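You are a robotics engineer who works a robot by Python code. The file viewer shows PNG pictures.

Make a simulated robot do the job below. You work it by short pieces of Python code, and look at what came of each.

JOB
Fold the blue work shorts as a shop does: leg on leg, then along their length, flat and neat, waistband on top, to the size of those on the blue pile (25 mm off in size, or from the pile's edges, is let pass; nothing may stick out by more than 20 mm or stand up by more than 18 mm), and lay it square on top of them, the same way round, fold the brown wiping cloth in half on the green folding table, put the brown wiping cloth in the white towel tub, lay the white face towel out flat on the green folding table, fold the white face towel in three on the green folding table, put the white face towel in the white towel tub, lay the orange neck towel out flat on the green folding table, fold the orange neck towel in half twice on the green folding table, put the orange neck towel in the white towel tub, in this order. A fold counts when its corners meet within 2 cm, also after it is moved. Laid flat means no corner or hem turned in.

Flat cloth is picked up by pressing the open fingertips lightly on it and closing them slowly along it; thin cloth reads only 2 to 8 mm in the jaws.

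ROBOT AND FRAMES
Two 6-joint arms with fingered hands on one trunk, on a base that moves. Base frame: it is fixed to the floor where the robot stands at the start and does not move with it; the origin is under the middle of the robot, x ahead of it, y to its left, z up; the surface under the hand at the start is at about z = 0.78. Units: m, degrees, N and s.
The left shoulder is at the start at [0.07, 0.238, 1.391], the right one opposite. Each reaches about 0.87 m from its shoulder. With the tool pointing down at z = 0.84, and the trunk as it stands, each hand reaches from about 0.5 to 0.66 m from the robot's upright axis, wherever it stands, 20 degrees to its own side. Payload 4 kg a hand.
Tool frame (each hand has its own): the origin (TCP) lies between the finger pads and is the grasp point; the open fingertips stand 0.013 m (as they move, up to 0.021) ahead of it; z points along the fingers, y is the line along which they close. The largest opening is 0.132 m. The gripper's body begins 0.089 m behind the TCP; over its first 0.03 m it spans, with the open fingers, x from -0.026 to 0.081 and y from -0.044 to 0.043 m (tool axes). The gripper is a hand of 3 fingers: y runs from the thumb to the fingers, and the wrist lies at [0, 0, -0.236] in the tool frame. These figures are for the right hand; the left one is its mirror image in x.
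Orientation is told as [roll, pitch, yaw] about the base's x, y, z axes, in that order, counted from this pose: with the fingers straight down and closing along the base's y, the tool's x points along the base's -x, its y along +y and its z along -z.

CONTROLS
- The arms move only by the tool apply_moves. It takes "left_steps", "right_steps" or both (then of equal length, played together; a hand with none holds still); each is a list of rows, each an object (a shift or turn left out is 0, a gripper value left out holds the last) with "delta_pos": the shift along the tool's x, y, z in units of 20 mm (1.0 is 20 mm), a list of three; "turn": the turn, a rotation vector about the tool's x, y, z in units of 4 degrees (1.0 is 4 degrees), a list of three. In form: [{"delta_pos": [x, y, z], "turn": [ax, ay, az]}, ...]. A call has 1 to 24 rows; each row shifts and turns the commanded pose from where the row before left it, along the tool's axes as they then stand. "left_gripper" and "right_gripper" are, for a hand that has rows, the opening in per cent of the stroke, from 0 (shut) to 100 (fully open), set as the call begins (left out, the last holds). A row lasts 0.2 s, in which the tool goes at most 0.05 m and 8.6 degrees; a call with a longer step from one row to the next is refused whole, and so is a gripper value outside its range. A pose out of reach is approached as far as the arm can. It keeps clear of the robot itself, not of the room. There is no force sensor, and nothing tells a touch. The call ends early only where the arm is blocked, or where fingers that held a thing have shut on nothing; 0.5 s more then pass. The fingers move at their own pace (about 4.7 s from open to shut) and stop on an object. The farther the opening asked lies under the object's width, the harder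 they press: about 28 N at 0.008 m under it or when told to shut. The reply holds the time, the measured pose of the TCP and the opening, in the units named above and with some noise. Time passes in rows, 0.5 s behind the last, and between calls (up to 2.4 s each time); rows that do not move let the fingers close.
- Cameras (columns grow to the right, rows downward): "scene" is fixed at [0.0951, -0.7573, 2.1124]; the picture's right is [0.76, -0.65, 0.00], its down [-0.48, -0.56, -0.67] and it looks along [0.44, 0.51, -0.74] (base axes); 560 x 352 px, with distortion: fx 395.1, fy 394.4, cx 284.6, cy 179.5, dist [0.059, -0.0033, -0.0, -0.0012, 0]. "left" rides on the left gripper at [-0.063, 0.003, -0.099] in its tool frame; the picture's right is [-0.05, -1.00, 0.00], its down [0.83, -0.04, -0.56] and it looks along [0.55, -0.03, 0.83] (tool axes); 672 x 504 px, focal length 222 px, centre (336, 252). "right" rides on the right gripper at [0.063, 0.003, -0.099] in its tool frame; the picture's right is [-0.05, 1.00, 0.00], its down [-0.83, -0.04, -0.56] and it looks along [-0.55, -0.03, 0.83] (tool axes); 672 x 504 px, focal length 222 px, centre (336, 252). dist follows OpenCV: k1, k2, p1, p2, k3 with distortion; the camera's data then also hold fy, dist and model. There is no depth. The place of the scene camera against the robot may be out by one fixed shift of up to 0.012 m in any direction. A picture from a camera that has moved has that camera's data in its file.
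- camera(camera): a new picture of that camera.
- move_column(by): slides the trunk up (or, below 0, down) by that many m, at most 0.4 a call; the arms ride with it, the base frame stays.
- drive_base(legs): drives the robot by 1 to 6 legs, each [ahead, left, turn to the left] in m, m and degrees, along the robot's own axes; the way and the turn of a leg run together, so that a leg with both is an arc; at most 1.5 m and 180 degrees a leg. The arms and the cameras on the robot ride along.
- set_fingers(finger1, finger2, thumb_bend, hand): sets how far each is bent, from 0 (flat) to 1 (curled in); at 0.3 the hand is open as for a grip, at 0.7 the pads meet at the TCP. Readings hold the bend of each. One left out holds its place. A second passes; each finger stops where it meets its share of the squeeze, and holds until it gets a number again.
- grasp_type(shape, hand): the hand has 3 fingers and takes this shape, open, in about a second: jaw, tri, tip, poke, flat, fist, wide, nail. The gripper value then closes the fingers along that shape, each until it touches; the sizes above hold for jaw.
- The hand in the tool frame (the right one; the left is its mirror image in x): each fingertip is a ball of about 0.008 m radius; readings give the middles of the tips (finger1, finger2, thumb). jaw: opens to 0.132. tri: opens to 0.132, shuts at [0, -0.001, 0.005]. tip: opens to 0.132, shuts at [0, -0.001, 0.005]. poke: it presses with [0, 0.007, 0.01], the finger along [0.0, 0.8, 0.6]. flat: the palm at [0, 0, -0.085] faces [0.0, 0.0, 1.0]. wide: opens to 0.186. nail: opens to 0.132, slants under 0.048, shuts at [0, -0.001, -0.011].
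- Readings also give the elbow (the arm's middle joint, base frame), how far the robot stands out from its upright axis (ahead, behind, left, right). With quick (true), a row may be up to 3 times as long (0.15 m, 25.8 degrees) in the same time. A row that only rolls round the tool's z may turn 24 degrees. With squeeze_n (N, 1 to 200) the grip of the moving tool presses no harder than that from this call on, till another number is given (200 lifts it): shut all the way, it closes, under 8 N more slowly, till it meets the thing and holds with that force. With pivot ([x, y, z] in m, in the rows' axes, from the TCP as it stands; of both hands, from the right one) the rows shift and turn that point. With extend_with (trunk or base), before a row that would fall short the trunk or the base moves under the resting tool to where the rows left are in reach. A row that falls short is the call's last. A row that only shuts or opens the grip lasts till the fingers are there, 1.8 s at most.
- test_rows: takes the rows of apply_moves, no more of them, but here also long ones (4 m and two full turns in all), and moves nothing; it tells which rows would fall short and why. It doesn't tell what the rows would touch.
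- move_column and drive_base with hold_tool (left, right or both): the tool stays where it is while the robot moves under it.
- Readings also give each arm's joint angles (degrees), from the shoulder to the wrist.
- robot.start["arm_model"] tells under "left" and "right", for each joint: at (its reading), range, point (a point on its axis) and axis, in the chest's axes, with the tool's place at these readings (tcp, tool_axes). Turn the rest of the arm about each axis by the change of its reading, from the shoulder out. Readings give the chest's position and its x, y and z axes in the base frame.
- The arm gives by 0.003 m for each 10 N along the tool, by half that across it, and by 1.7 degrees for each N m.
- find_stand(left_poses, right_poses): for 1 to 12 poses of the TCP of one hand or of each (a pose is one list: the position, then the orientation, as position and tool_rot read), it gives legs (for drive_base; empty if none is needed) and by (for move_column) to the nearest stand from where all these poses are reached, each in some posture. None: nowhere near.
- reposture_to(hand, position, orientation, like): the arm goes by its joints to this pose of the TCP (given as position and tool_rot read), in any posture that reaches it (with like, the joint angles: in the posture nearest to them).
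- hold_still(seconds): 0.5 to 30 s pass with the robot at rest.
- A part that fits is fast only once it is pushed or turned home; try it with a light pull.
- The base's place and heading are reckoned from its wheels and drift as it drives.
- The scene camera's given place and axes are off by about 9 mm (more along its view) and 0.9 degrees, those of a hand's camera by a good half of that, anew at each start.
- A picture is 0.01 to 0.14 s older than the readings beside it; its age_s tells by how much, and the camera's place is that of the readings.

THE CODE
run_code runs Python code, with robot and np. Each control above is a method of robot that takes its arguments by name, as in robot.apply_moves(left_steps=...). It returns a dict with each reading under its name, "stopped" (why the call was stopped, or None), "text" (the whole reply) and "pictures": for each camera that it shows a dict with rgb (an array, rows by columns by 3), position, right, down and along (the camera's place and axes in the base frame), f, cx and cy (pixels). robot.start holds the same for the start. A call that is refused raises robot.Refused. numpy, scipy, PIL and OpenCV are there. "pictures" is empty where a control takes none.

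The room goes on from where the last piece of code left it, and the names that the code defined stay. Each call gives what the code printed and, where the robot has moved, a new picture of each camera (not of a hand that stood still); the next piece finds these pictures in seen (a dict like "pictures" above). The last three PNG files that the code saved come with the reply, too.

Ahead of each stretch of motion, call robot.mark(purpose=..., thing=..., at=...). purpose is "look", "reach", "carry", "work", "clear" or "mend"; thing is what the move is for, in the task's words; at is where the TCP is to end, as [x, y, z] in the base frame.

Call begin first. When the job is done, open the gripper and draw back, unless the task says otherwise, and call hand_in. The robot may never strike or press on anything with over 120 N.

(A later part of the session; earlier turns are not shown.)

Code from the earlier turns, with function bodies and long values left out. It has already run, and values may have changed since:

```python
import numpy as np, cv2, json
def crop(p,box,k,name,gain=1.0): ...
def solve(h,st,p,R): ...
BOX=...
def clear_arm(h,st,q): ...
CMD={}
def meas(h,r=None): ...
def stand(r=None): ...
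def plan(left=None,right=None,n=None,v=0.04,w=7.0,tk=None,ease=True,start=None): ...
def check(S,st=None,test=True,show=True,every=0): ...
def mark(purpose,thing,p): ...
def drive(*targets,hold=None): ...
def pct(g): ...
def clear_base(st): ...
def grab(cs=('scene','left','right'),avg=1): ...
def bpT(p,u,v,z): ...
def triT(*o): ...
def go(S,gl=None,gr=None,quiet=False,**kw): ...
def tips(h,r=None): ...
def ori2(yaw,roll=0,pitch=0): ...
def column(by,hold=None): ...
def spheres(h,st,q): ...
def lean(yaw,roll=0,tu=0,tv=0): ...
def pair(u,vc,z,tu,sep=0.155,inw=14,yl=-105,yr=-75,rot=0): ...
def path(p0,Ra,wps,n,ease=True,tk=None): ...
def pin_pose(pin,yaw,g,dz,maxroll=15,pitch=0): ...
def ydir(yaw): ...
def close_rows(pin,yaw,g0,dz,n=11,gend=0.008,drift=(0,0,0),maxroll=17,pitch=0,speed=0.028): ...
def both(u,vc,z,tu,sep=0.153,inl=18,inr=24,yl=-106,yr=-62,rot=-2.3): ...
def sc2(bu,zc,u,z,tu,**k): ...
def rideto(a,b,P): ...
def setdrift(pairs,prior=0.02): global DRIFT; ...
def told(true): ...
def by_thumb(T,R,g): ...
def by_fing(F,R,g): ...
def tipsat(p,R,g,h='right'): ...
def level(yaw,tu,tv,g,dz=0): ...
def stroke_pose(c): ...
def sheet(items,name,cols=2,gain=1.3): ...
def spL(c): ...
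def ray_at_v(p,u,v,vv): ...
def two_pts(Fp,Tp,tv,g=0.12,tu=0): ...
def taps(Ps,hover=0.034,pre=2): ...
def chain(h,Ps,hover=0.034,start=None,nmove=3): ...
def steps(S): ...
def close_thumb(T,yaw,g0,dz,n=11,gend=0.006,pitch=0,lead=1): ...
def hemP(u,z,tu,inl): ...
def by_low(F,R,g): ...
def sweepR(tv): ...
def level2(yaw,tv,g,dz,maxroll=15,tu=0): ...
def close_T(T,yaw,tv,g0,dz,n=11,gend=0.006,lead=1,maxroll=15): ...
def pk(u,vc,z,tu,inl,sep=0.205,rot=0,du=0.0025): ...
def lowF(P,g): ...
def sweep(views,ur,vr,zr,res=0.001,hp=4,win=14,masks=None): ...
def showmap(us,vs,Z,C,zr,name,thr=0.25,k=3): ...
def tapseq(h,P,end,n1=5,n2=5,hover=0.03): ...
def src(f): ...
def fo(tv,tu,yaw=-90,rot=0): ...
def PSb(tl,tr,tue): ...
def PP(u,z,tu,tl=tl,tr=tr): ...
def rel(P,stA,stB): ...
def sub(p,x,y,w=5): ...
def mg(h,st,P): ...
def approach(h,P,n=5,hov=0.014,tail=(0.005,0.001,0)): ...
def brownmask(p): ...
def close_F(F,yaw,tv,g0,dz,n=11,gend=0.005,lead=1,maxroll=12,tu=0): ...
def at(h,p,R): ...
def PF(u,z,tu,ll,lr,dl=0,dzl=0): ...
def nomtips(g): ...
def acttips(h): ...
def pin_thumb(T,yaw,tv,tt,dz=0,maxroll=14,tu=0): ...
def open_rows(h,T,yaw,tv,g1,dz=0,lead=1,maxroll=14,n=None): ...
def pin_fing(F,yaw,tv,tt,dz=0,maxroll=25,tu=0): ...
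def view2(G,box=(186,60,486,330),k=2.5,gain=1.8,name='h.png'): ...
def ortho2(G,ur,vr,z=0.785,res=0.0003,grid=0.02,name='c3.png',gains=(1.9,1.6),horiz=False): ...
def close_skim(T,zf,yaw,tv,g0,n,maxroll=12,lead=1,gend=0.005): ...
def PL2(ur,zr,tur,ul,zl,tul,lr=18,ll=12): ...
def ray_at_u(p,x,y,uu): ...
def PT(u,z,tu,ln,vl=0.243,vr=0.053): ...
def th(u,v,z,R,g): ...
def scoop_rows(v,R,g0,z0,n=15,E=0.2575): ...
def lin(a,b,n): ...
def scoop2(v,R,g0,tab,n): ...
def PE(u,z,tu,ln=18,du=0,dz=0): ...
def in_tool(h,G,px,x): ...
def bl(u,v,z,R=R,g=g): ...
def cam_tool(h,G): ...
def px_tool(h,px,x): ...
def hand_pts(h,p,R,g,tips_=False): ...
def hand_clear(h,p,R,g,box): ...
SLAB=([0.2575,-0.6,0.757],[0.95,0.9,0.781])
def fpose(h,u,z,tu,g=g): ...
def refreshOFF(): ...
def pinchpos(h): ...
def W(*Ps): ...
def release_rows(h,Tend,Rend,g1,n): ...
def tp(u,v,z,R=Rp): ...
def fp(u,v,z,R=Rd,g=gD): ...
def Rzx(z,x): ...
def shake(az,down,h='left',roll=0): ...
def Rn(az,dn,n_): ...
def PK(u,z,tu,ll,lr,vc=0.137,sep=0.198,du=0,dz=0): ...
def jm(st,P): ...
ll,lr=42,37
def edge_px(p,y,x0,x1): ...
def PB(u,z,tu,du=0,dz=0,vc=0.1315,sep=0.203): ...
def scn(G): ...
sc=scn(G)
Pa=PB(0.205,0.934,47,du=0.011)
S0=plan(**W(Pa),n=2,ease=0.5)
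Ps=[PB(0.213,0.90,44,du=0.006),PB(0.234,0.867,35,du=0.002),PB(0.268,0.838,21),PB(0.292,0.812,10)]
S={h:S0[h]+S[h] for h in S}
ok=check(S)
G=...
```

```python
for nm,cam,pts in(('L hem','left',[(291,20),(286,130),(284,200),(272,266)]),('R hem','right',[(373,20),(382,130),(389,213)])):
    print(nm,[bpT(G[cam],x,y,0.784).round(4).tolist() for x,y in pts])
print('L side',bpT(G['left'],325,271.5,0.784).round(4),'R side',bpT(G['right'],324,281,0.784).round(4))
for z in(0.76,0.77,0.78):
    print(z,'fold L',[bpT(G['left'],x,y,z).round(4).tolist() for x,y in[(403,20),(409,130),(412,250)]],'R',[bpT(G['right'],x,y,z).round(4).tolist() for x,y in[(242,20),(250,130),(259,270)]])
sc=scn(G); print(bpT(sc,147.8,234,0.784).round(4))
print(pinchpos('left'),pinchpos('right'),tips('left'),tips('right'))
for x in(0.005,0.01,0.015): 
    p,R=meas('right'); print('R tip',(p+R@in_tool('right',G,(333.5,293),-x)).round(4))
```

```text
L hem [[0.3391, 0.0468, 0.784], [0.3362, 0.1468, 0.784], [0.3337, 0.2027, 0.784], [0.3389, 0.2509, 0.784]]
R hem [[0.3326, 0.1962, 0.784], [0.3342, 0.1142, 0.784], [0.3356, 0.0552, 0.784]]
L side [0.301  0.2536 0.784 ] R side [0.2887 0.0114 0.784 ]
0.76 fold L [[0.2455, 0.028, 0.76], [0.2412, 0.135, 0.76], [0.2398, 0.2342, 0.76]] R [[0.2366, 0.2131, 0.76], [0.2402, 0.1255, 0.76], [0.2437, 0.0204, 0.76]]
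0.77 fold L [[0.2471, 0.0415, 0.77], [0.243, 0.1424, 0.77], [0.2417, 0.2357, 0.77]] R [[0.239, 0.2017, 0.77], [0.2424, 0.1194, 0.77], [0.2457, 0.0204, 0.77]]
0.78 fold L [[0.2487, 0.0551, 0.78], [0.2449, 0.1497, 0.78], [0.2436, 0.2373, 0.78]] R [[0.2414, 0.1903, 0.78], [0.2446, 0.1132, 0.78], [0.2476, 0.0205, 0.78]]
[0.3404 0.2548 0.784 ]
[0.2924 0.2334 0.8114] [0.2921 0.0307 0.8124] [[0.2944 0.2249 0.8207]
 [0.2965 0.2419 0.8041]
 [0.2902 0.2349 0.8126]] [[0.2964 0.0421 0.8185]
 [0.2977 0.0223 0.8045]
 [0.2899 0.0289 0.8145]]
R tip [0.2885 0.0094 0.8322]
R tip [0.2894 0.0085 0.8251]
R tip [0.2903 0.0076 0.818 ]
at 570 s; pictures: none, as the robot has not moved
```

```python
Pf=PB(0.3085,0.8005,13,vc=0.132)
S=plan(**W(PB(0.304,0.808,11,vc=0.132),Pf),n=4)
ok=check(S)
mark('work','brown wiping cloth',S['right'][-1][0])
go(S,quiet=True)
So={}
for h,ln in(('left',-ll),('right',lr)):
    p,R=CMD[h]; a=acttips(h); T0=p+R@a[2]; rows=[]
    for i in range(8):
        g=0.0056*max(0,i-0.2); k=min(1,g/0.03); tt=a+(nomtips(0.03)-a)*k if g<0.03 else nomtips(g)
        Ri=fo(ln,13+11*k); T=T0.copy(); T[2]+= (0.7955-T0[2])*k
        rows.append((T-Ri@tt[2],Ri))
    So[h]=rows; print(h,[(r[0]+nomtips(0.03)@r[1].T)[:,2].round(4).tolist() for r in rows[-2:]],T0.round(4))
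go(So,gl=pct(0.042),gr=pct(0.042))
G=grab(avg=2)
view2(G,box=(226,130,476,330),k=3.2,gain=1.5)
print(tips('left'),tips('right'))
```

```text
rows 4 tight: {'left j5': (11.081, 0), 'right j5': (8.863, 0)}
every row is in reach
left [[0.8067, 0.8214, 0.796], [0.8078, 0.8225, 0.7971]] [0.3062 0.235  0.8015]
right [[0.8206, 0.8074, 0.796], [0.8217, 0.8085, 0.7971]] [0.3062 0.0286 0.8025]
left at [0.3312 0.2374 0.8088] off cmd mm [ 1.  -0.3 -0.6] gap 0.0422 bend [0.57, 0.57, 0.57] q [56.5, 2.6, 0.0, 61.8, 44.2, -94.1, 2.0]
right at [0.3309 0.0264 0.8091] off cmd mm [ 0.8  0.2 -0.5] gap 0.0422 bend [0.57, 0.57, 0.57] q [56.2, 1.5, 0.0, 64.7, 38.4, -95.8, 3.8]
stand [-0.388  0.135  0.1    1.001] clock 573.9 stopped None
[[0.3562 0.2253 0.8244]
 [0.3626 0.2423 0.8096]
 [0.3053 0.235  0.7944]] [[0.3564 0.0387 0.8246]
 [0.362  0.0198 0.8112]
 [0.3051 0.0287 0.7943]]
at 574 s; pictures: scene, right, left, h.png
```

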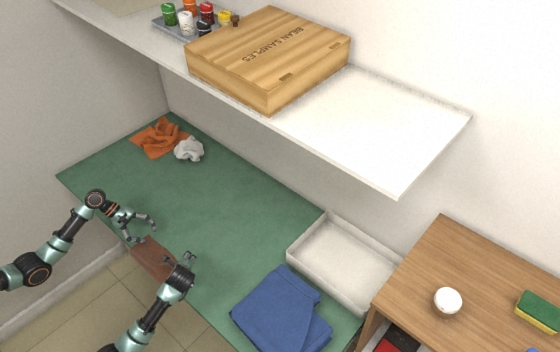

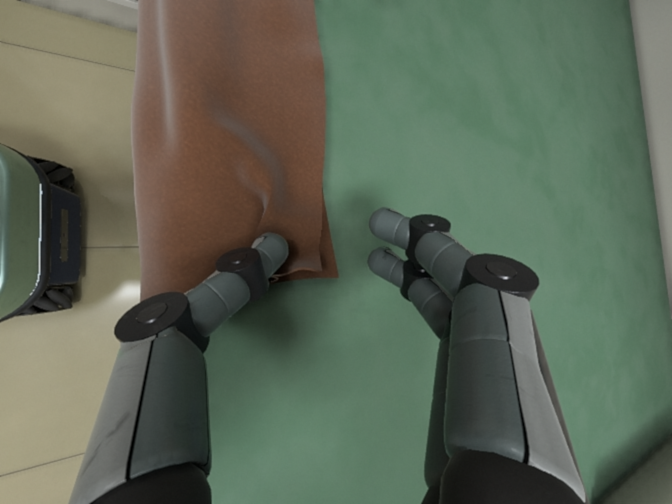

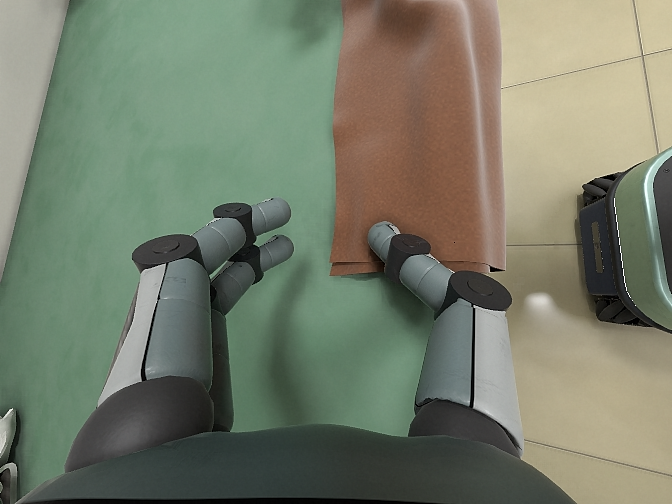

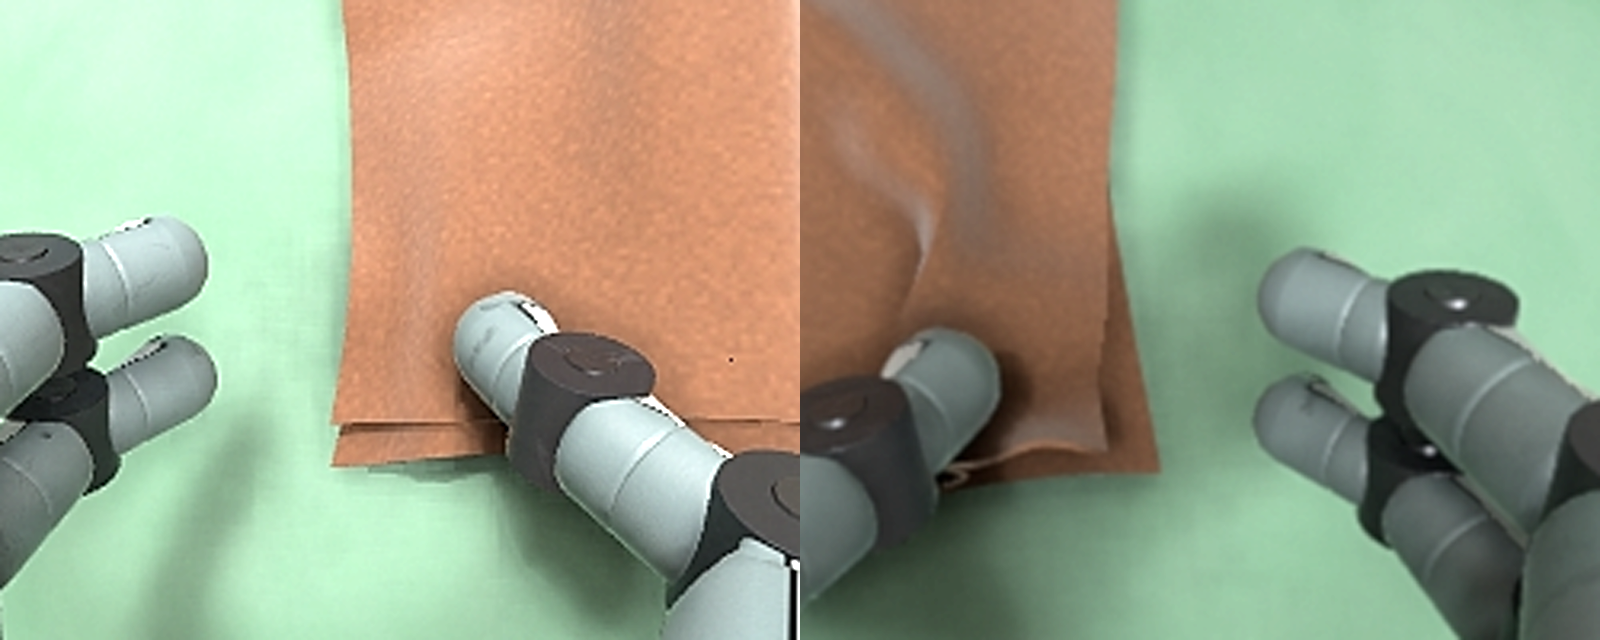

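```python
vt={'left':0.226,'right':0.038}; LN={'left':-36,'right':36}
Wp={h:[th(0.303,tips(h)[2][1],0.818,fo(LN[h],27),0.042),th(0.25,vt[h],0.825,fo(LN[h],45),0.05),th(0.205,vt[h],0.79,fo(LN[h],60),0.055),th(0.205,vt[h],0.742,fo(LN[h],66),0.055)] for h in vt}
S=plan(**Wp,v=0.02)
ok=check(S); print(steps(S), [round(min(hand_clear(h,*P,0.055,SLAB) for P in S[h]),4) for h in S])
if ok:
    mark('reach','brown wiping cloth',S['right'][-1][0])
    go(S,gl=pct(0.055),gr=pct(0.055))
    G=grab(avg=2)
    view2(G,box=(186,30,486,330),k=2.6,gain=1.5)
    crop(G['scene'],(110,210,210,305),9,'s.png',1.3)
```

```text
rows 15 tight: {'left j2': (8.295, 11), 'right j2': (9.64, 12)}
every row is in reach
{'left': (np.float64(0.019), np.float64(4.7)), 'right': (np.float64(0.019), np.float64(4.5))} [0.0175, 0.0196]
left at [0.2166 0.2282 0.7753] off cmd mm [-0.1 -0.2 -0.9] gap 0.055 bend [0.54, 0.53, 0.53] q [10.4, -1.3, 0.0, 116.0, 39.1, -66.6, -19.1]
right at [0.2167 0.0359 0.776 ] off cmd mm [ 0.1  0.3 -0.2] gap 0.055 bend [0.54, 0.53, 0.53] q [10.3, -0.1, 0.0, 116.2, 39.8, -66.2, -18.5]
stand [-0.389  0.135  0.1    1.001] clock 577.3 stopped None
at 577 s; pictures: scene, right, left, h.png, s.png
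```

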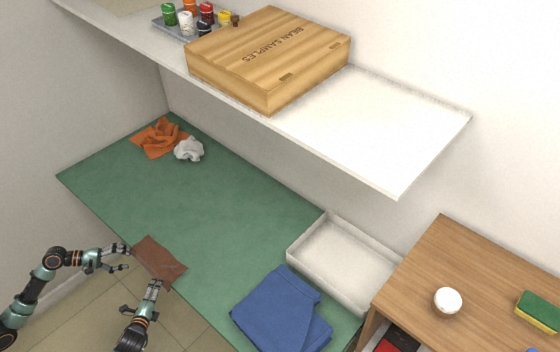

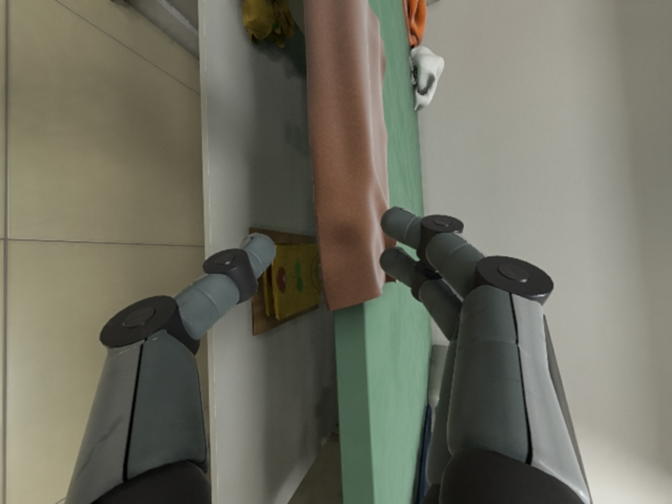

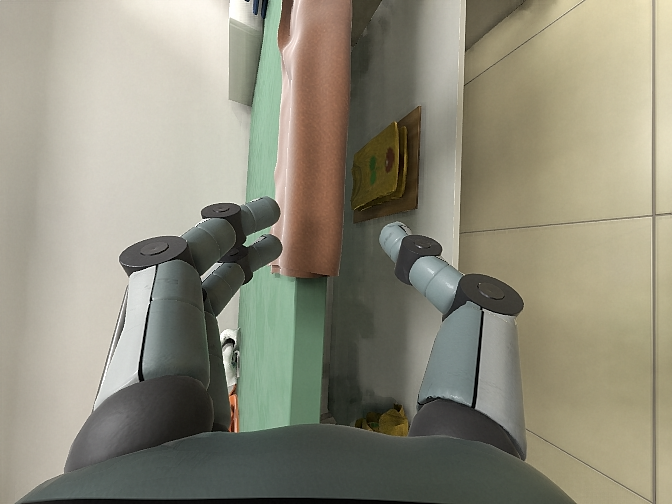

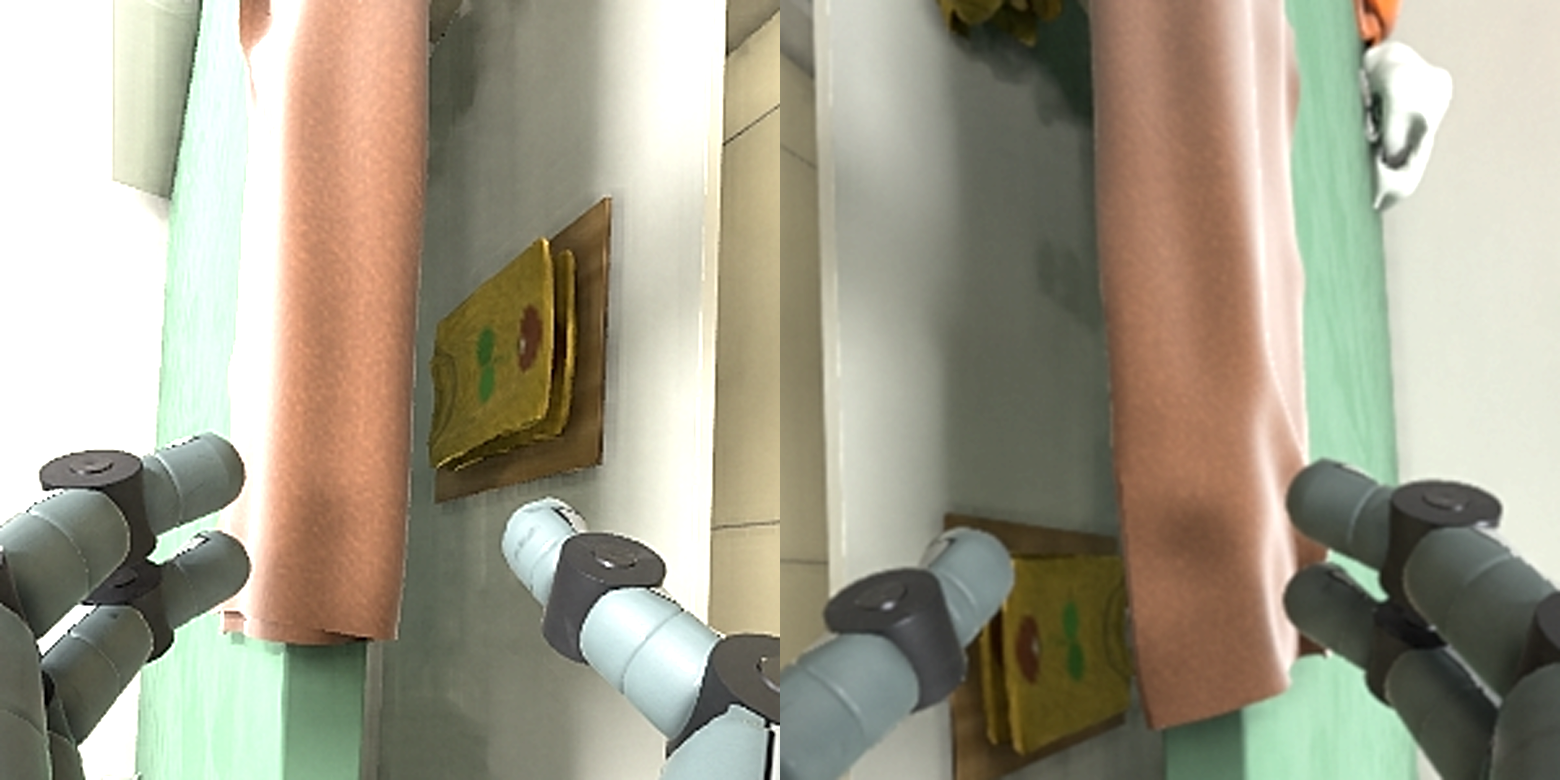

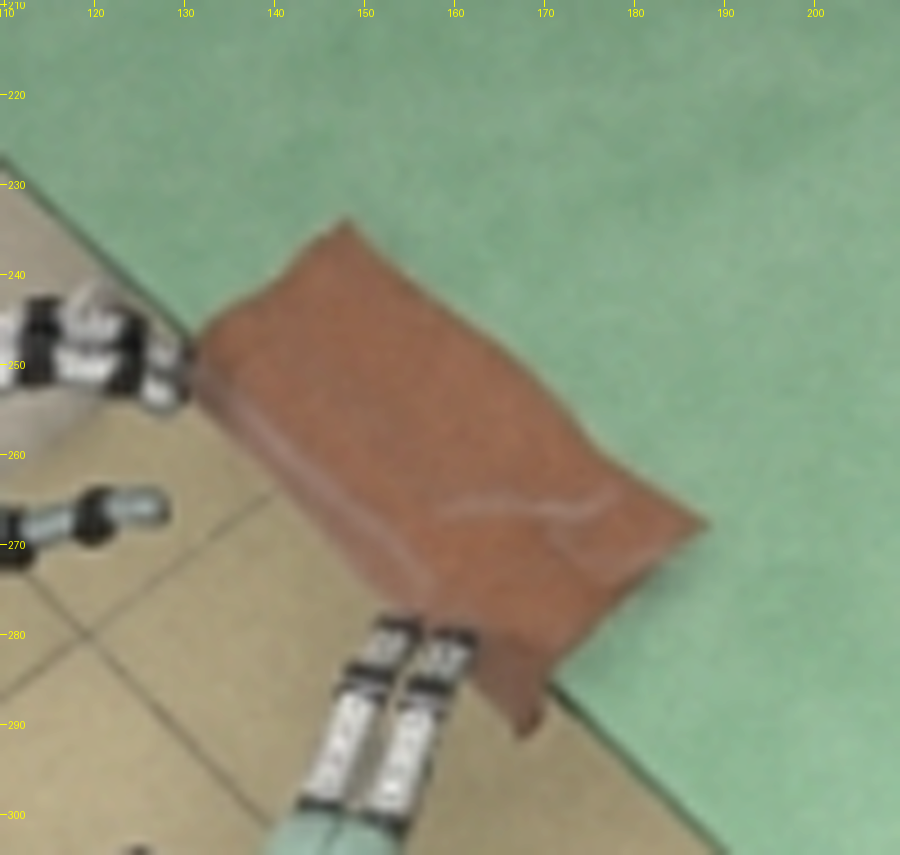

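```python
sc=scn(G)
print('R end',triT((G['right'],328.5,310),(sc,167.7,291.8)))
for uu in(0.238,0.243,0.248,0.253):
    print(uu,'R',ray_at_u(G['right'],328.5,310,uu),ray_at_u(G['right'],320,245,uu),'L',ray_at_u(G['left'],339,276,uu),ray_at_u(G['left'],343,230,uu))
print('edge R',ray_at_u(G['right'],364,304,0.2575),ray_at_u(G['right'],335,312,0.2575),'L',ray_at_u(G['left'],296,278,0.2575),ray_at_u(G['left'],327,278,0.2575))
print('far corners',bpT(sc,148,233.7,0.785).round(4),bpT(sc,188.5,267.7,0.785).round(4))
```

```text
R end (array([0.237 , 0.0023, 0.762 ]), array([0.0011, 0.0011]))
0.238 R [0.238  0.0011 0.7607] [0.238  0.042  0.7569] L [0.238  0.2504 0.7579] [0.238  0.2201 0.7564]
0.243 R [ 0.243  -0.0001  0.758 ] [0.243  0.0424 0.754 ] L [0.243  0.2508 0.7553] [0.243  0.2193 0.7538]
0.248 R [ 0.248  -0.0014  0.7552] [0.248  0.0428 0.7512] L [0.248  0.2511 0.7528] [0.248  0.2185 0.7512]
0.253 R [ 0.253  -0.0026  0.7525] [0.253  0.0432 0.7483] L [0.253  0.2515 0.7503] [0.253  0.2178 0.7486]
edge R [0.2575 0.0016 0.7773] [ 0.2575 -0.0049  0.7552] L [0.2575 0.2536 0.7809] [0.2575 0.2534 0.7577]
far corners [0.3416 0.2547 0.785 ] [0.3452 0.0093 0.785 ]
at 577 s; pictures: none, as the robot has not moved
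```

```python
crop(G['scene'],(275,195,420,330),7,'s.png',1.0)
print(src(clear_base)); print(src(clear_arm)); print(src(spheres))
for px in[(328,210.8),(286,250.8),(362,316.8)]: print(bpT(sc,*px,0.855).round(4))
```

```text
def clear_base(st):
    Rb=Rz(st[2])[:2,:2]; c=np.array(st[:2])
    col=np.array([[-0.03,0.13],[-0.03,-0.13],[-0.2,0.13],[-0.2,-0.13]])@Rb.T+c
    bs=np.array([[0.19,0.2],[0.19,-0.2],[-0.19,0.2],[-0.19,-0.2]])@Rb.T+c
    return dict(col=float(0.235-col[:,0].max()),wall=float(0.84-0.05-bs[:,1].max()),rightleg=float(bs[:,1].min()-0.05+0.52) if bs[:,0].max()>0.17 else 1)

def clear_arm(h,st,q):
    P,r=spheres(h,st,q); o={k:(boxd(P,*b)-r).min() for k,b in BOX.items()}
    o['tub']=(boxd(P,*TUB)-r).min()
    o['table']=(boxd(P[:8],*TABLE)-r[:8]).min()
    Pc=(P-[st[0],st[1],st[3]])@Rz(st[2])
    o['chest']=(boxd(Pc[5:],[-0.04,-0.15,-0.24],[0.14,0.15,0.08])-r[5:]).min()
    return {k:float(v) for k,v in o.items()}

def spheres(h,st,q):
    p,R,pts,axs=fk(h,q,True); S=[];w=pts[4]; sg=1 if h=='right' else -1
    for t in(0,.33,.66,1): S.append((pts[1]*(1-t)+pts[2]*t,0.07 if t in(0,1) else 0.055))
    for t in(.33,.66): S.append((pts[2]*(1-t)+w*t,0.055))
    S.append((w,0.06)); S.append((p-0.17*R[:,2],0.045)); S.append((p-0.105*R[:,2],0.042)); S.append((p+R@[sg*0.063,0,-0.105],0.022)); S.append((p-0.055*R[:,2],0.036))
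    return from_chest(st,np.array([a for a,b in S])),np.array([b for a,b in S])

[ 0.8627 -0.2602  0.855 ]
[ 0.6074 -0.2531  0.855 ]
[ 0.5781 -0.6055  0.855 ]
at 577 s; pictures: s.png
```

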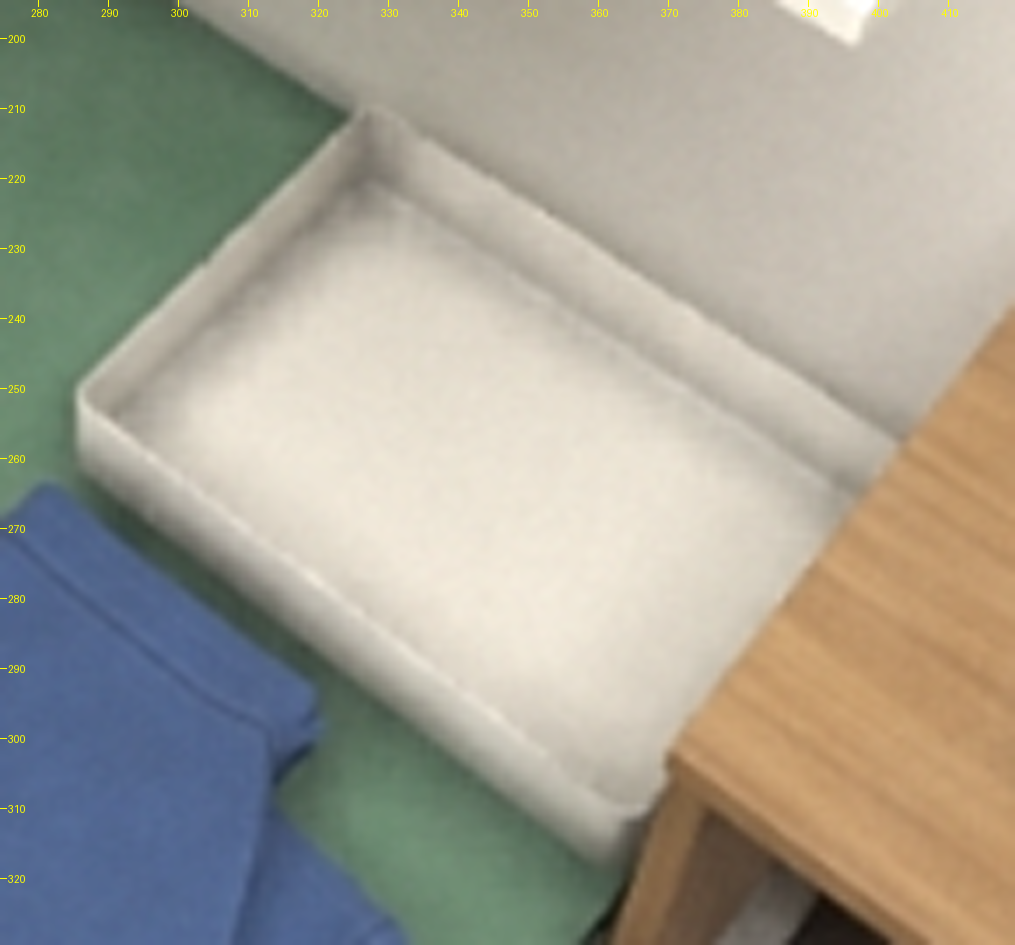

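```python
for px,z in[((327.5,209.5),0.855),((285.7,250.5),0.855),((364,311),0.855),((403,257.5),0.855),((327,220.5),0.786),((396,265.5),0.786)]: print(bpT(sc,*px,z).round(4))
TUB=([0.60,-0.61,0.7],[0.88,-0.25,0.858]); BOX['cab']=([0.48,-2,0],[1,-0.628,1.15])
WALLS={'near':([0.598,-0.61,0.7],[0.614,-0.25,0.858]),'left':([0.6,-0.264,0.7],[0.88,-0.248,0.858]),'right':([0.6,-0.612,0.7],[0.88,-0.596,0.858]),'far':([0.86,-0.61,0.7],[0.88,-0.25,0.858]),'floor':([0.6,-0.61,0.7],[0.88,-0.25,0.786])}
def tubclear(P,g): return {k:round(min(hand_clear(h,*P[h],g,b) for h in P),3) for k,b in WALLS.items()}
def armclear(st,P): 
    o={}
    for h in P:
        q=solve(h,st,*P[h])
        if q is None: return None
        for k,v in clear_arm(h,st,q).items():
            if k!='tub': o[k]=min(o.get(k,9),v)
    k=min(o,key=o.get); return k,round(o[k],3)
for (l_,r_) in((22,22),(26,18),(30,16)):
  for tuf in(25,35):
    vc=-0.415
    K=[PK(0.835,0.905,62,l_,r_,vc),PK(0.80,0.865,52,l_,r_,vc),PK(0.745,0.80,tuf,l_,r_,vc)]
    best=max((min(jm([bu,bv,0,zc],P) for P in K),bu,bv,zc) for bu in(-0.06,-0.04,-0.02) for bv in(-0.42,-0.39,-0.36,-0.33) for zc in np.arange(1.0,1.3,0.05))
    s_=[best[1],best[2],0,best[3]]
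    print(l_,r_,tuf,np.round(best,2),[round(jm(s_,P)) for P in K],[armclear(s_,P) for P in K],tubclear(K[-1],0.03))
```

```text
[ 0.8668 -0.2547  0.855 ]
[ 0.6076 -0.2514  0.855 ]
[ 0.5991 -0.5999  0.855 ]
[ 0.8658 -0.5975  0.855 ]
[ 0.8656 -0.2598  0.786 ]
[ 0.8647 -0.5852  0.786 ]
22 22 25 [13.87 -0.02 -0.42  1.  ] [15, 14, 16] [('cab', -0.038), ('cab', -0.038), ('cab', -0.039)] {'near': 0.045, 'left': 0.006, 'right': 0.021, 'far': 0.079, 'floor': 0.005}
22 22 35 [14.35 -0.04 -0.42  1.  ] [16, 15, 14] [('cab', -0.039), ('cab', -0.038), ('cab', -0.038)] {'near': 0.027, 'left': -0.006, 'right': 0.015, 'far': 0.085, 'floor': -0.001}
26 18 25 [13.92 -0.02 -0.39  1.  ] [15, 14, 16] [('cab', -0.02), ('cab', -0.02), ('cab', -0.021)] {'near': 0.045, 'left': 0.0, 'right': 0.029, 'far': 0.079, 'floor': 0.005}
26 18 35 [14.35 -0.04 -0.39  1.  ] [16, 15, 14] [('cab', -0.021), ('cab', -0.021), ('cab', -0.02)] {'near': 0.027, 'left': -0.01, 'right': 0.023, 'far': 0.084, 'floor': -0.0}
30 16 25 [14.26 -0.02 -0.39  1.  ] [15, 14, 16] [('cab', -0.013), ('cab', -0.013), ('cab', -0.014)] {'near': 0.046, 'left': -0.006, 'right': 0.033, 'far': 0.078, 'floor': 0.005}
30 16 35 [13.56 -0.02 -0.39  1.  ] [15, 14, 14] [('cab', -0.013), ('cab', -0.013), ('cab', -0.012)] {'near': 0.026, 'left': -0.013, 'right': 0.027, 'far': 0.083, 'floor': -0.0}
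at 577 s; pictures: none, as the robot has not moved
```

```python
res_=[]
for (l_,r_) in((20,6),(24,6),(22,8),(26,4),(22,4),(26,8)):
  for vc in(-0.415,-0.425):
    tuf=28
    K=[PK(0.835,0.905,62,l_,r_,vc),PK(0.80,0.865,52,l_,r_,vc),PK(0.745,0.802,tuf,l_,r_,vc)]
    def sc_(s_):
        m=min(jm(s_,P) for P in K)
        if m<-50: return m
        return min(m,300*min(armclear(s_,P)[1] for P in K))
    best=max((sc_([bu,bv,hd,zc]),bu,bv,hd,zc) for bu in(-0.03,) for bv in(-0.41,-0.39,-0.37,-0.35,-0.32,-0.29) for hd in(0,-5,-10) for zc in(1.0,1.1))
    s_=list(best[1:])
    print(l_,r_,vc,np.round(best,2),[round(jm(s_,P)) for P in K],[armclear(s_,P) for P in K],tubclear(K[-1],0.03))
```

```text
20 6 -0.415 [ 8.22 -0.03 -0.32 -5.    1.1 ] [10, 8, 10] [('cab', 0.029), ('cab', 0.029), ('cab', 0.029)] {'near': 0.041, 'left': 0.007, 'right': 0.051, 'far': 0.081, 'floor': 0.006}
20 6 -0.425 [ 5.7  -0.03 -0.29 -5.    1.  ] [7, 6, 8] [('cab', 0.019), ('cab', 0.019), ('cab', 0.019)] {'near': 0.041, 'left': 0.012, 'right': 0.042, 'far': 0.081, 'floor': 0.006}
24 6 -0.415 [ 8.7  -0.03 -0.32 -5.    1.1 ] [11, 10, 12] [('cab', 0.029), ('cab', 0.029), ('cab', 0.029)] {'near': 0.041, 'left': 0.003, 'right': 0.051, 'far': 0.081, 'floor': 0.006}
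24 6 -0.425 [ 5.7  -0.03 -0.29 -5.    1.1 ] [8, 7, 8] [('cab', 0.019), ('cab', 0.019), ('cab', 0.019)] {'near': 0.041, 'left': 0.005, 'right': 0.042, 'far': 0.081, 'floor': 0.006}
22 8 -0.415 [ 6.3  -0.03 -0.29 -5.    1.1 ] [8, 7, 8] [('cab', 0.021), ('cab', 0.021), ('cab', 0.021)] {'near': 0.041, 'left': 0.005, 'right': 0.047, 'far': 0.081, 'floor': 0.006}
22 8 -0.425 [ 3.3  -0.03 -0.29 -5.    1.1 ] [7, 6, 8] [('cab', 0.011), ('cab', 0.011), ('cab', 0.011)] {'near': 0.041, 'left': 0.008, 'right': 0.039, 'far': 0.081, 'floor': 0.006}
26 4 -0.415 [10.48 -0.03 -0.32 -5.    1.1 ] [12, 10, 12] [('cab', 0.037), ('cab', 0.037), ('cab', 0.037)] {'near': 0.041, 'left': -0.001, 'right': 0.055, 'far': 0.08, 'floor': 0.006}
26 4 -0.425 [ 8.1  -0.03 -0.29 -5.    1.  ] [10, 9, 10] [('cab', 0.027), ('cab', 0.027), ('cab', 0.027)] {'near': 0.041, 'left': 0.003, 'right': 0.045, 'far': 0.08, 'floor': 0.006}
22 4 -0.415 [ 9.3  -0.03 -0.37  0.    1.1 ] [11, 9, 11] [('cab', 0.032), ('cab', 0.033), ('cab', 0.031)] {'near': 0.041, 'left': 0.005, 'right': 0.055, 'far': 0.081, 'floor': 0.006}
22 4 -0.425 [ 8.1  -0.03 -0.32 -5.    1.1 ] [10, 8, 10] [('cab', 0.027), ('cab', 0.027), ('cab', 0.027)] {'near': 0.041, 'left': 0.008, 'right': 0.045, 'far': 0.081, 'floor': 0.006}
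26 8 -0.415 [ 6.3  -0.03 -0.29 -5.    1.1 ] [10, 8, 10] [('cab', 0.021), ('cab', 0.021), ('cab', 0.021)] {'near': 0.041, 'left': -0.001, 'right': 0.047, 'far': 0.08, 'floor': 0.006}
26 8 -0.425 [ 3.3  -0.03 -0.29  0.    1.1 ] [6, 4, 4] [('cab', 0.011), ('cab', 0.011), ('cab', 0.011)] {'near': 0.041, 'left': 0.003, 'right': 0.039, 'far': 0.08, 'floor': 0.006}
at 577 s; pictures: none, as the robot has not moved
```

```python
vt={'left':0.224,'right':0.026}
RH={'left':fo(-27,66),'right':fo(24,66)}
tab=[(0.062,0.257,0.732),(0.05,0.254,0.742),(0.04,0.2495,0.750),(0.03,0.246,0.758),(0.018,0.2415,0.766),(0.004,0.2365,0.773)]
S=plan(**{h:[th(0.226,vt[h],0.731,RH[h],0.062),th(0.257,vt[h],0.731,RH[h],0.062)] for h in vt},n=6)
SC={h:scoop2(vt[h],RH[h],0.062,tab,12) for h in vt}
for h in SC: SC[h]+=[SC[h][-1]]*2
ok=check({h:S[h]+SC[h] for h in S},every=5); print(steps(S),[round(min(hand_clear(h,*P,0.062,SLAB) for P in S[h]),4) for h in S])
```

```text
0 left [0.218 0.228 0.774] [ 11.  -3. 115.  36. -66. -19.]
0 right [0.217 0.033 0.774] [ 10.  -1. 116.  37. -66. -18.]
5 left [0.27  0.226 0.769] [ 16.  -9. 107.  24. -63. -19.]
5 right [0.27  0.024 0.769] [ 16.  -7. 109.  22. -62. -16.]
10 left [0.256 0.226 0.779] [ 15. -10. 111.  23. -65. -18.]
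10 right [0.256 0.024 0.779] [ 14.  -8. 112.  21. -65. -16.]
15 left [0.24  0.226 0.784] [ 13. -10. 115.  22. -67. -18.]
15 right [0.24  0.024 0.784] [ 12.  -9. 116.  20. -67. -16.]
19 left [0.238 0.226 0.784] [ 13. -11. 115.  22. -67. -18.]
19 right [0.237 0.024 0.784] [ 12.  -9. 117.  20. -67. -16.]
rows 20 tight: {'left j2': (-0.91, 16), 'right j2': (0.796, 19)}
left hand would fall short: row 4, 14, 15, 16 (row 4: the arm would meet the robot's body; short by 0.005 m and 1.0 degrees; the last pose is in reach with the trunk moved by 0.05 m; with extend_with the robot looks for a place from which the rows are in reach)
{'left': (np.float64(0.014), np.float64(3.3)), 'right': (np.float64(0.016), np.float64(4.1))} [0.0175, 0.0175]
at 577 s; pictures: scene
```

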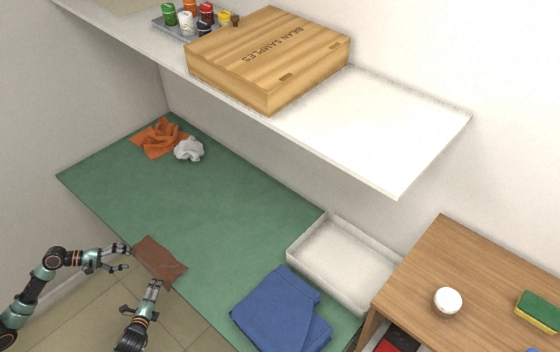

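```python
RH={'left':fo(-31,66),'right':fo(26,66)}
S=plan(**{h:[th(0.226,vt[h],0.731,RH[h],0.062),th(0.257,vt[h],0.731,RH[h],0.062)] for h in vt},n=6)
SC={h:scoop2(vt[h],RH[h],0.062,tab,12) for h in vt}
for h in SC: SC[h]+=[SC[h][-1]]*2
ok=check({h:S[h]+SC[h] for h in S})
if ok:
    mark('reach','brown wiping cloth',SC['right'][-1][0])
    go(S,gl=pct(0.062),gr=pct(0.062),quiet=True)
    go(SC,gl=0,gr=0)
    G=grab(avg=2); view2(G,box=(186,60,486,330),k=2.5,gain=1.5)
    refreshOFF(); print(pinchpos('left'),pinchpos('right'))
```

```text
rows 20 tight: {'left j2': (3.335, 19), 'right j2': (3.057, 16)}
every row is in reach
left at [0.2385 0.2255 0.786 ] off cmd mm [ 0.8 -0.6  2. ] gap 0.0 bend [0.7, 0.67, 0.7] q [13.5, -6.4, 0.0, 114.5, 29.8, -67.5, -18.2]
right at [0.2378 0.0253 0.7842] off cmd mm [0.3 1.  0.1] gap 0.0 bend [0.71, 0.7, 0.7] q [12.4, -6.9, 0.0, 116.8, 23.6, -67.6, -15.5]
stand [-0.39   0.135  0.1    1.001] clock 582.7 stopped None
[0.2437 0.2228 0.7846] [0.2426 0.0274 0.7818]
at 583 s; pictures: scene, right, left, h.png
```

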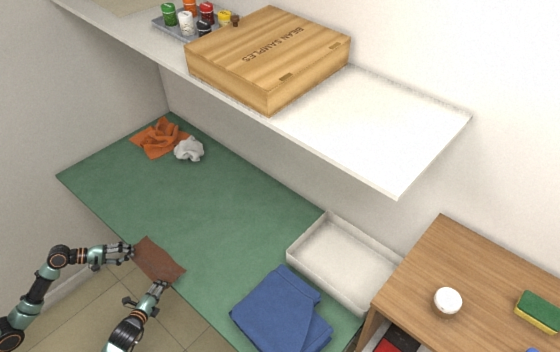

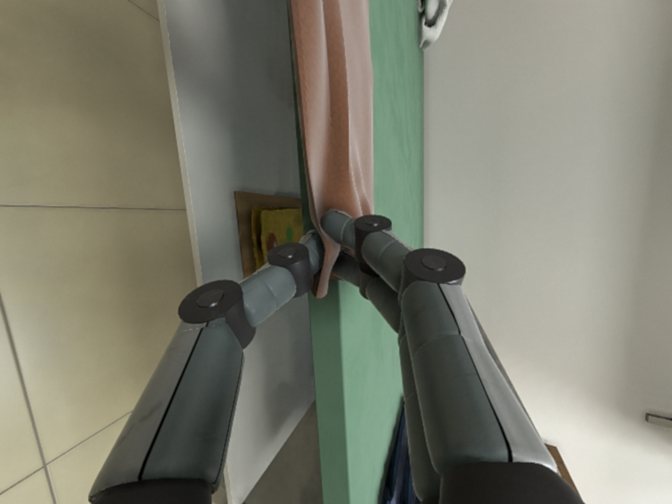

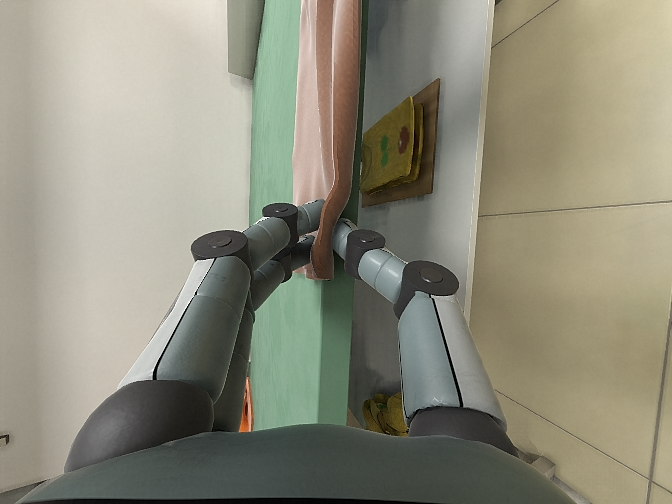

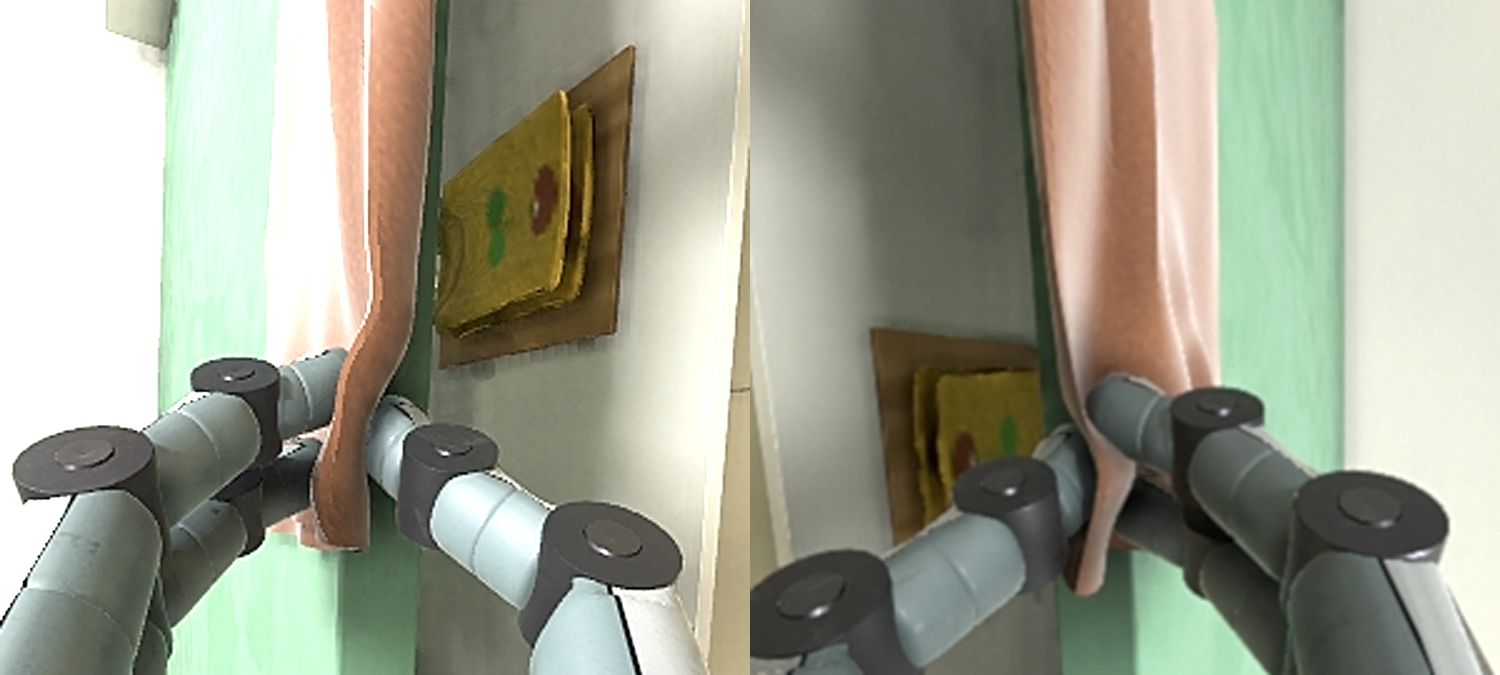

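```python
sepB=0.196
stT=np.array([-0.03,-0.365,0,1.001])
K=[PK(0.835,0.905,62,22,4,-0.418,sepB),PK(0.80,0.865,52,22,4,-0.418,sepB),PK(0.745,0.802,28,22,4,-0.418,sepB)]
print([round(jm(stT,P)) for P in K],[armclear(stT,P) for P in K])
st=stand()
Cc=PK(0.79,1.0,62,20,8,-0.385,sepB); print(jm(stT,Cc),armclear(stT,Cc))
Cn={h:rel(Cc[h],stT,st) for h in Cc}
S=plan(**W(PK(0.262,0.83,65,30,25,0.125,sepB),PK(0.31,0.92,63,27,19,0.122,sepB),Cn),v=0.026)
ok=check(S); print(steps(S))
if ok:
    mark('carry','brown wiping cloth',S['right'][-1][0])
    go(S)
    G=grab(avg=1)
    sheet([G['left']['rgb'],G['right']['rgb']],'h.png',gain=1.4)
    crop(G['scene'],(130,150,250,260),7,'s.png',1.3)
```

```text
[11, 10, 11] [('cab', 0.031), ('table', 0.02), ('cab', 0.031)]
10.51080594971287 ('cab', 0.048)
rows 16 tight: {'left j2': (2.678, 2), 'right j2': (2.235, 2)}
every row is in reach
{'left': (np.float64(0.025), np.float64(1.2)), 'right': (np.float64(0.025), np.float64(1.9))}
left at [0.4252 0.2151 1.0014] off cmd mm [ 0.7 -0.4 -0.3] gap 0.0 bend [0.7, 0.7, 0.7] q [66.7, -9.4, 0.0, 68.6, 11.3, -73.1, -2.7]
right at [0.4262 0.0185 1.0026] off cmd mm [ 0.8  1.  -0. ] gap 0.0 bend [0.71, 0.7, 0.7] q [66.5, -11.2, 0.0, 70.8, -3.1, -75.1, 1.4]
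stand [-0.388  0.134  0.1    1.001] clock 586.5 stopped None
at 587 s; pictures: scene, right, left, h.png, s.png
```

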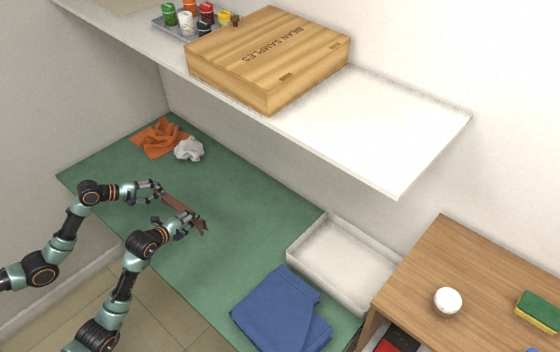

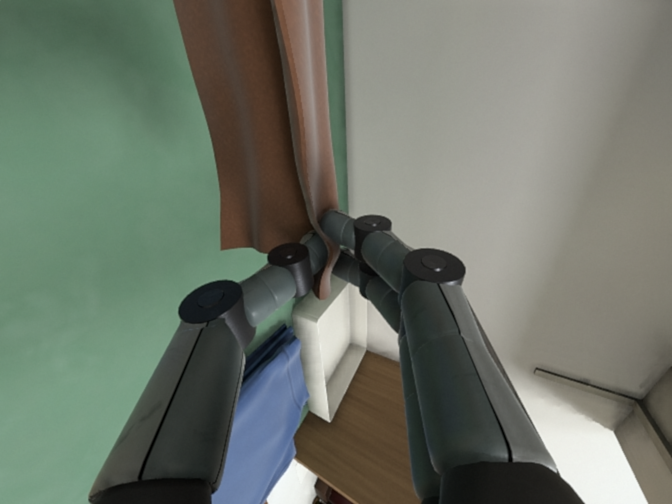

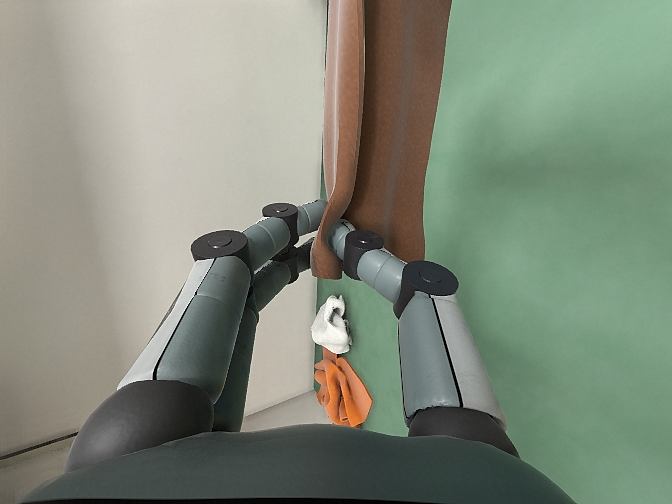

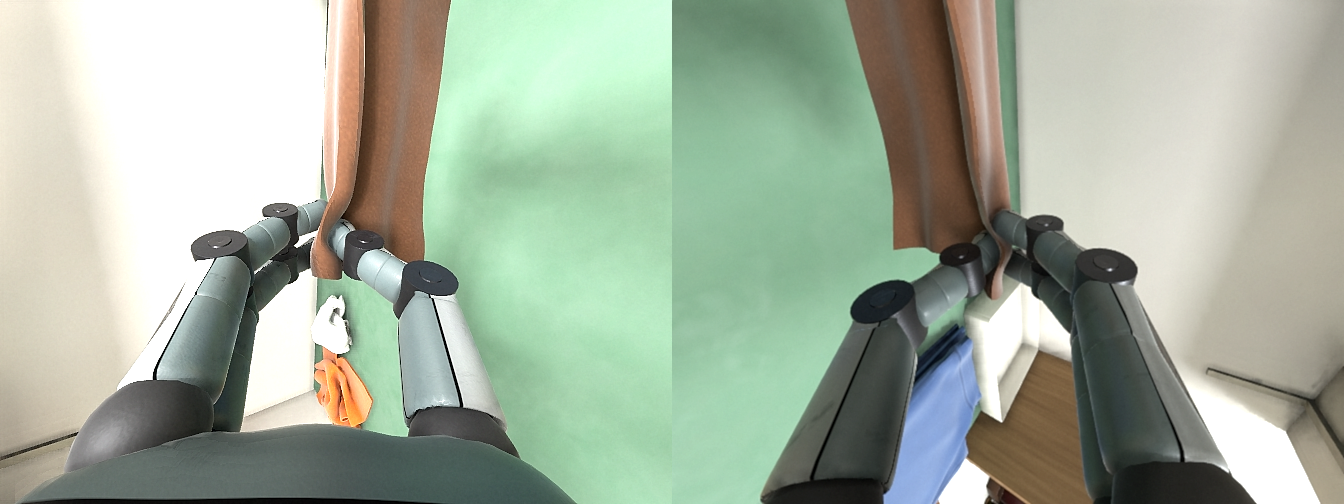

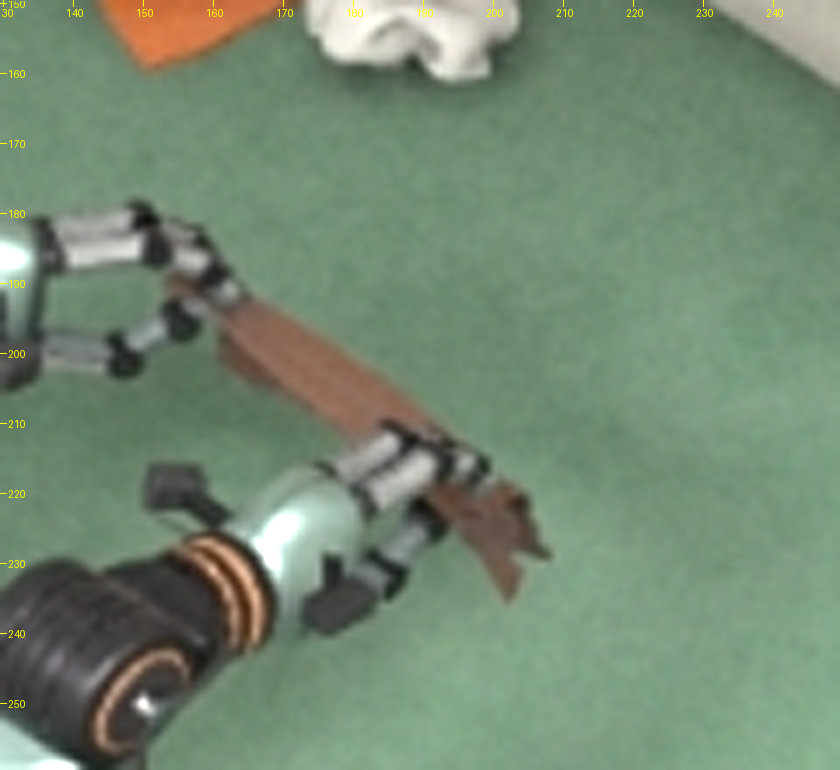

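```python
BOX['pile']=([0.30,-0.57,0.7],[0.59,-0.25,0.852])
for zc in(1.0,1.1,1.15,1.2,1.25):
  for bu in(-0.03,):
    s_=[bu,-0.365,0,zc]
    K=[PK(0.79,1.0,62,20,8,-0.385,sepB),PK(0.83,0.905,62,22,4,-0.418,sepB),PK(0.80,0.865,52,22,4,-0.418,sepB),PK(0.745,0.802,28,22,4,-0.418,sepB)]
    pc=[]
    for P in K:
        qs=[solve(h,s_,*P[h]) for h in P]
        pc.append(None if any(q is None for q in qs) else round(min(clear_arm(h,s_,q)['pile'] for h,q in zip(P,qs)),3))
    print(zc,[round(jm(s_,P)) for P in K],pc)
```

```text
1.0 [11, 10, 10, 11] [-0.017, -0.043, -0.053, -0.027]
1.1 [8, 9, 8, 10] [0.021, 0.014, 0.005, 0.032]
1.15 [7, 9, 9, 10] [0.047, 0.052, 0.043, 0.072]
1.2 [6, 9, 9, -99] [0.079, 0.097, 0.087, None]
1.25 [6, -99, -99, -99] [0.117, None, None, None]
at 587 s; pictures: none, as the robot has not moved
```

```python
mark('carry','brown wiping cloth',[0.79,-0.483,1.15])
column(0.15)
drive([-0.035,-0.362,0.0])
G=grab(avg=1)
sheet([G['left']['rgb'],G['right']['rgb']],'h.png',gain=1.0)
print(pinchpos('left'),pinchpos('right'))
```

```text
left at [0.4254 0.215  1.1496] off cmd mm [0. 0. 0.] gap 0.0 bend [0.7, 0.7, 0.7] q [66.3, -9.5, 0.0, 69.0, 11.2, -73.2, -2.7]
right at [0.427  0.0191 1.1514] off cmd mm [0. 0. 0.] gap 0.0 bend [0.71, 0.7, 0.7] q [66.2, -11.3, 0.0, 70.9, -3.1, -75.0, 1.3]
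stand [-0.387  0.135  0.1    1.151] clock 588.9 stopped None
legs [[0.351, -0.497, -0.1]] took 3.6
left at [ 0.7639 -0.2703  1.1513] off cmd mm [0. 0. 0.] gap 0.0 bend [0.7, 0.7, 0.7] q [66.4, -9.5, 0.0, 69.1, 11.2, -73.3, -2.6]
right at [ 0.7666 -0.4663  1.1531] off cmd mm [0. 0. 0.] gap 0.0 bend [0.71, 0.7, 0.7] q [66.3, -11.2, 0.0, 71.0, -3.1, -75.1, 1.3]
stand [-0.047 -0.355  0.6    1.151] clock 592.5 stopped None
[ 0.7694 -0.2719  1.1494] [ 0.7716 -0.4658  1.1502]
at 593 s; pictures: scene, right, left, h.png
```

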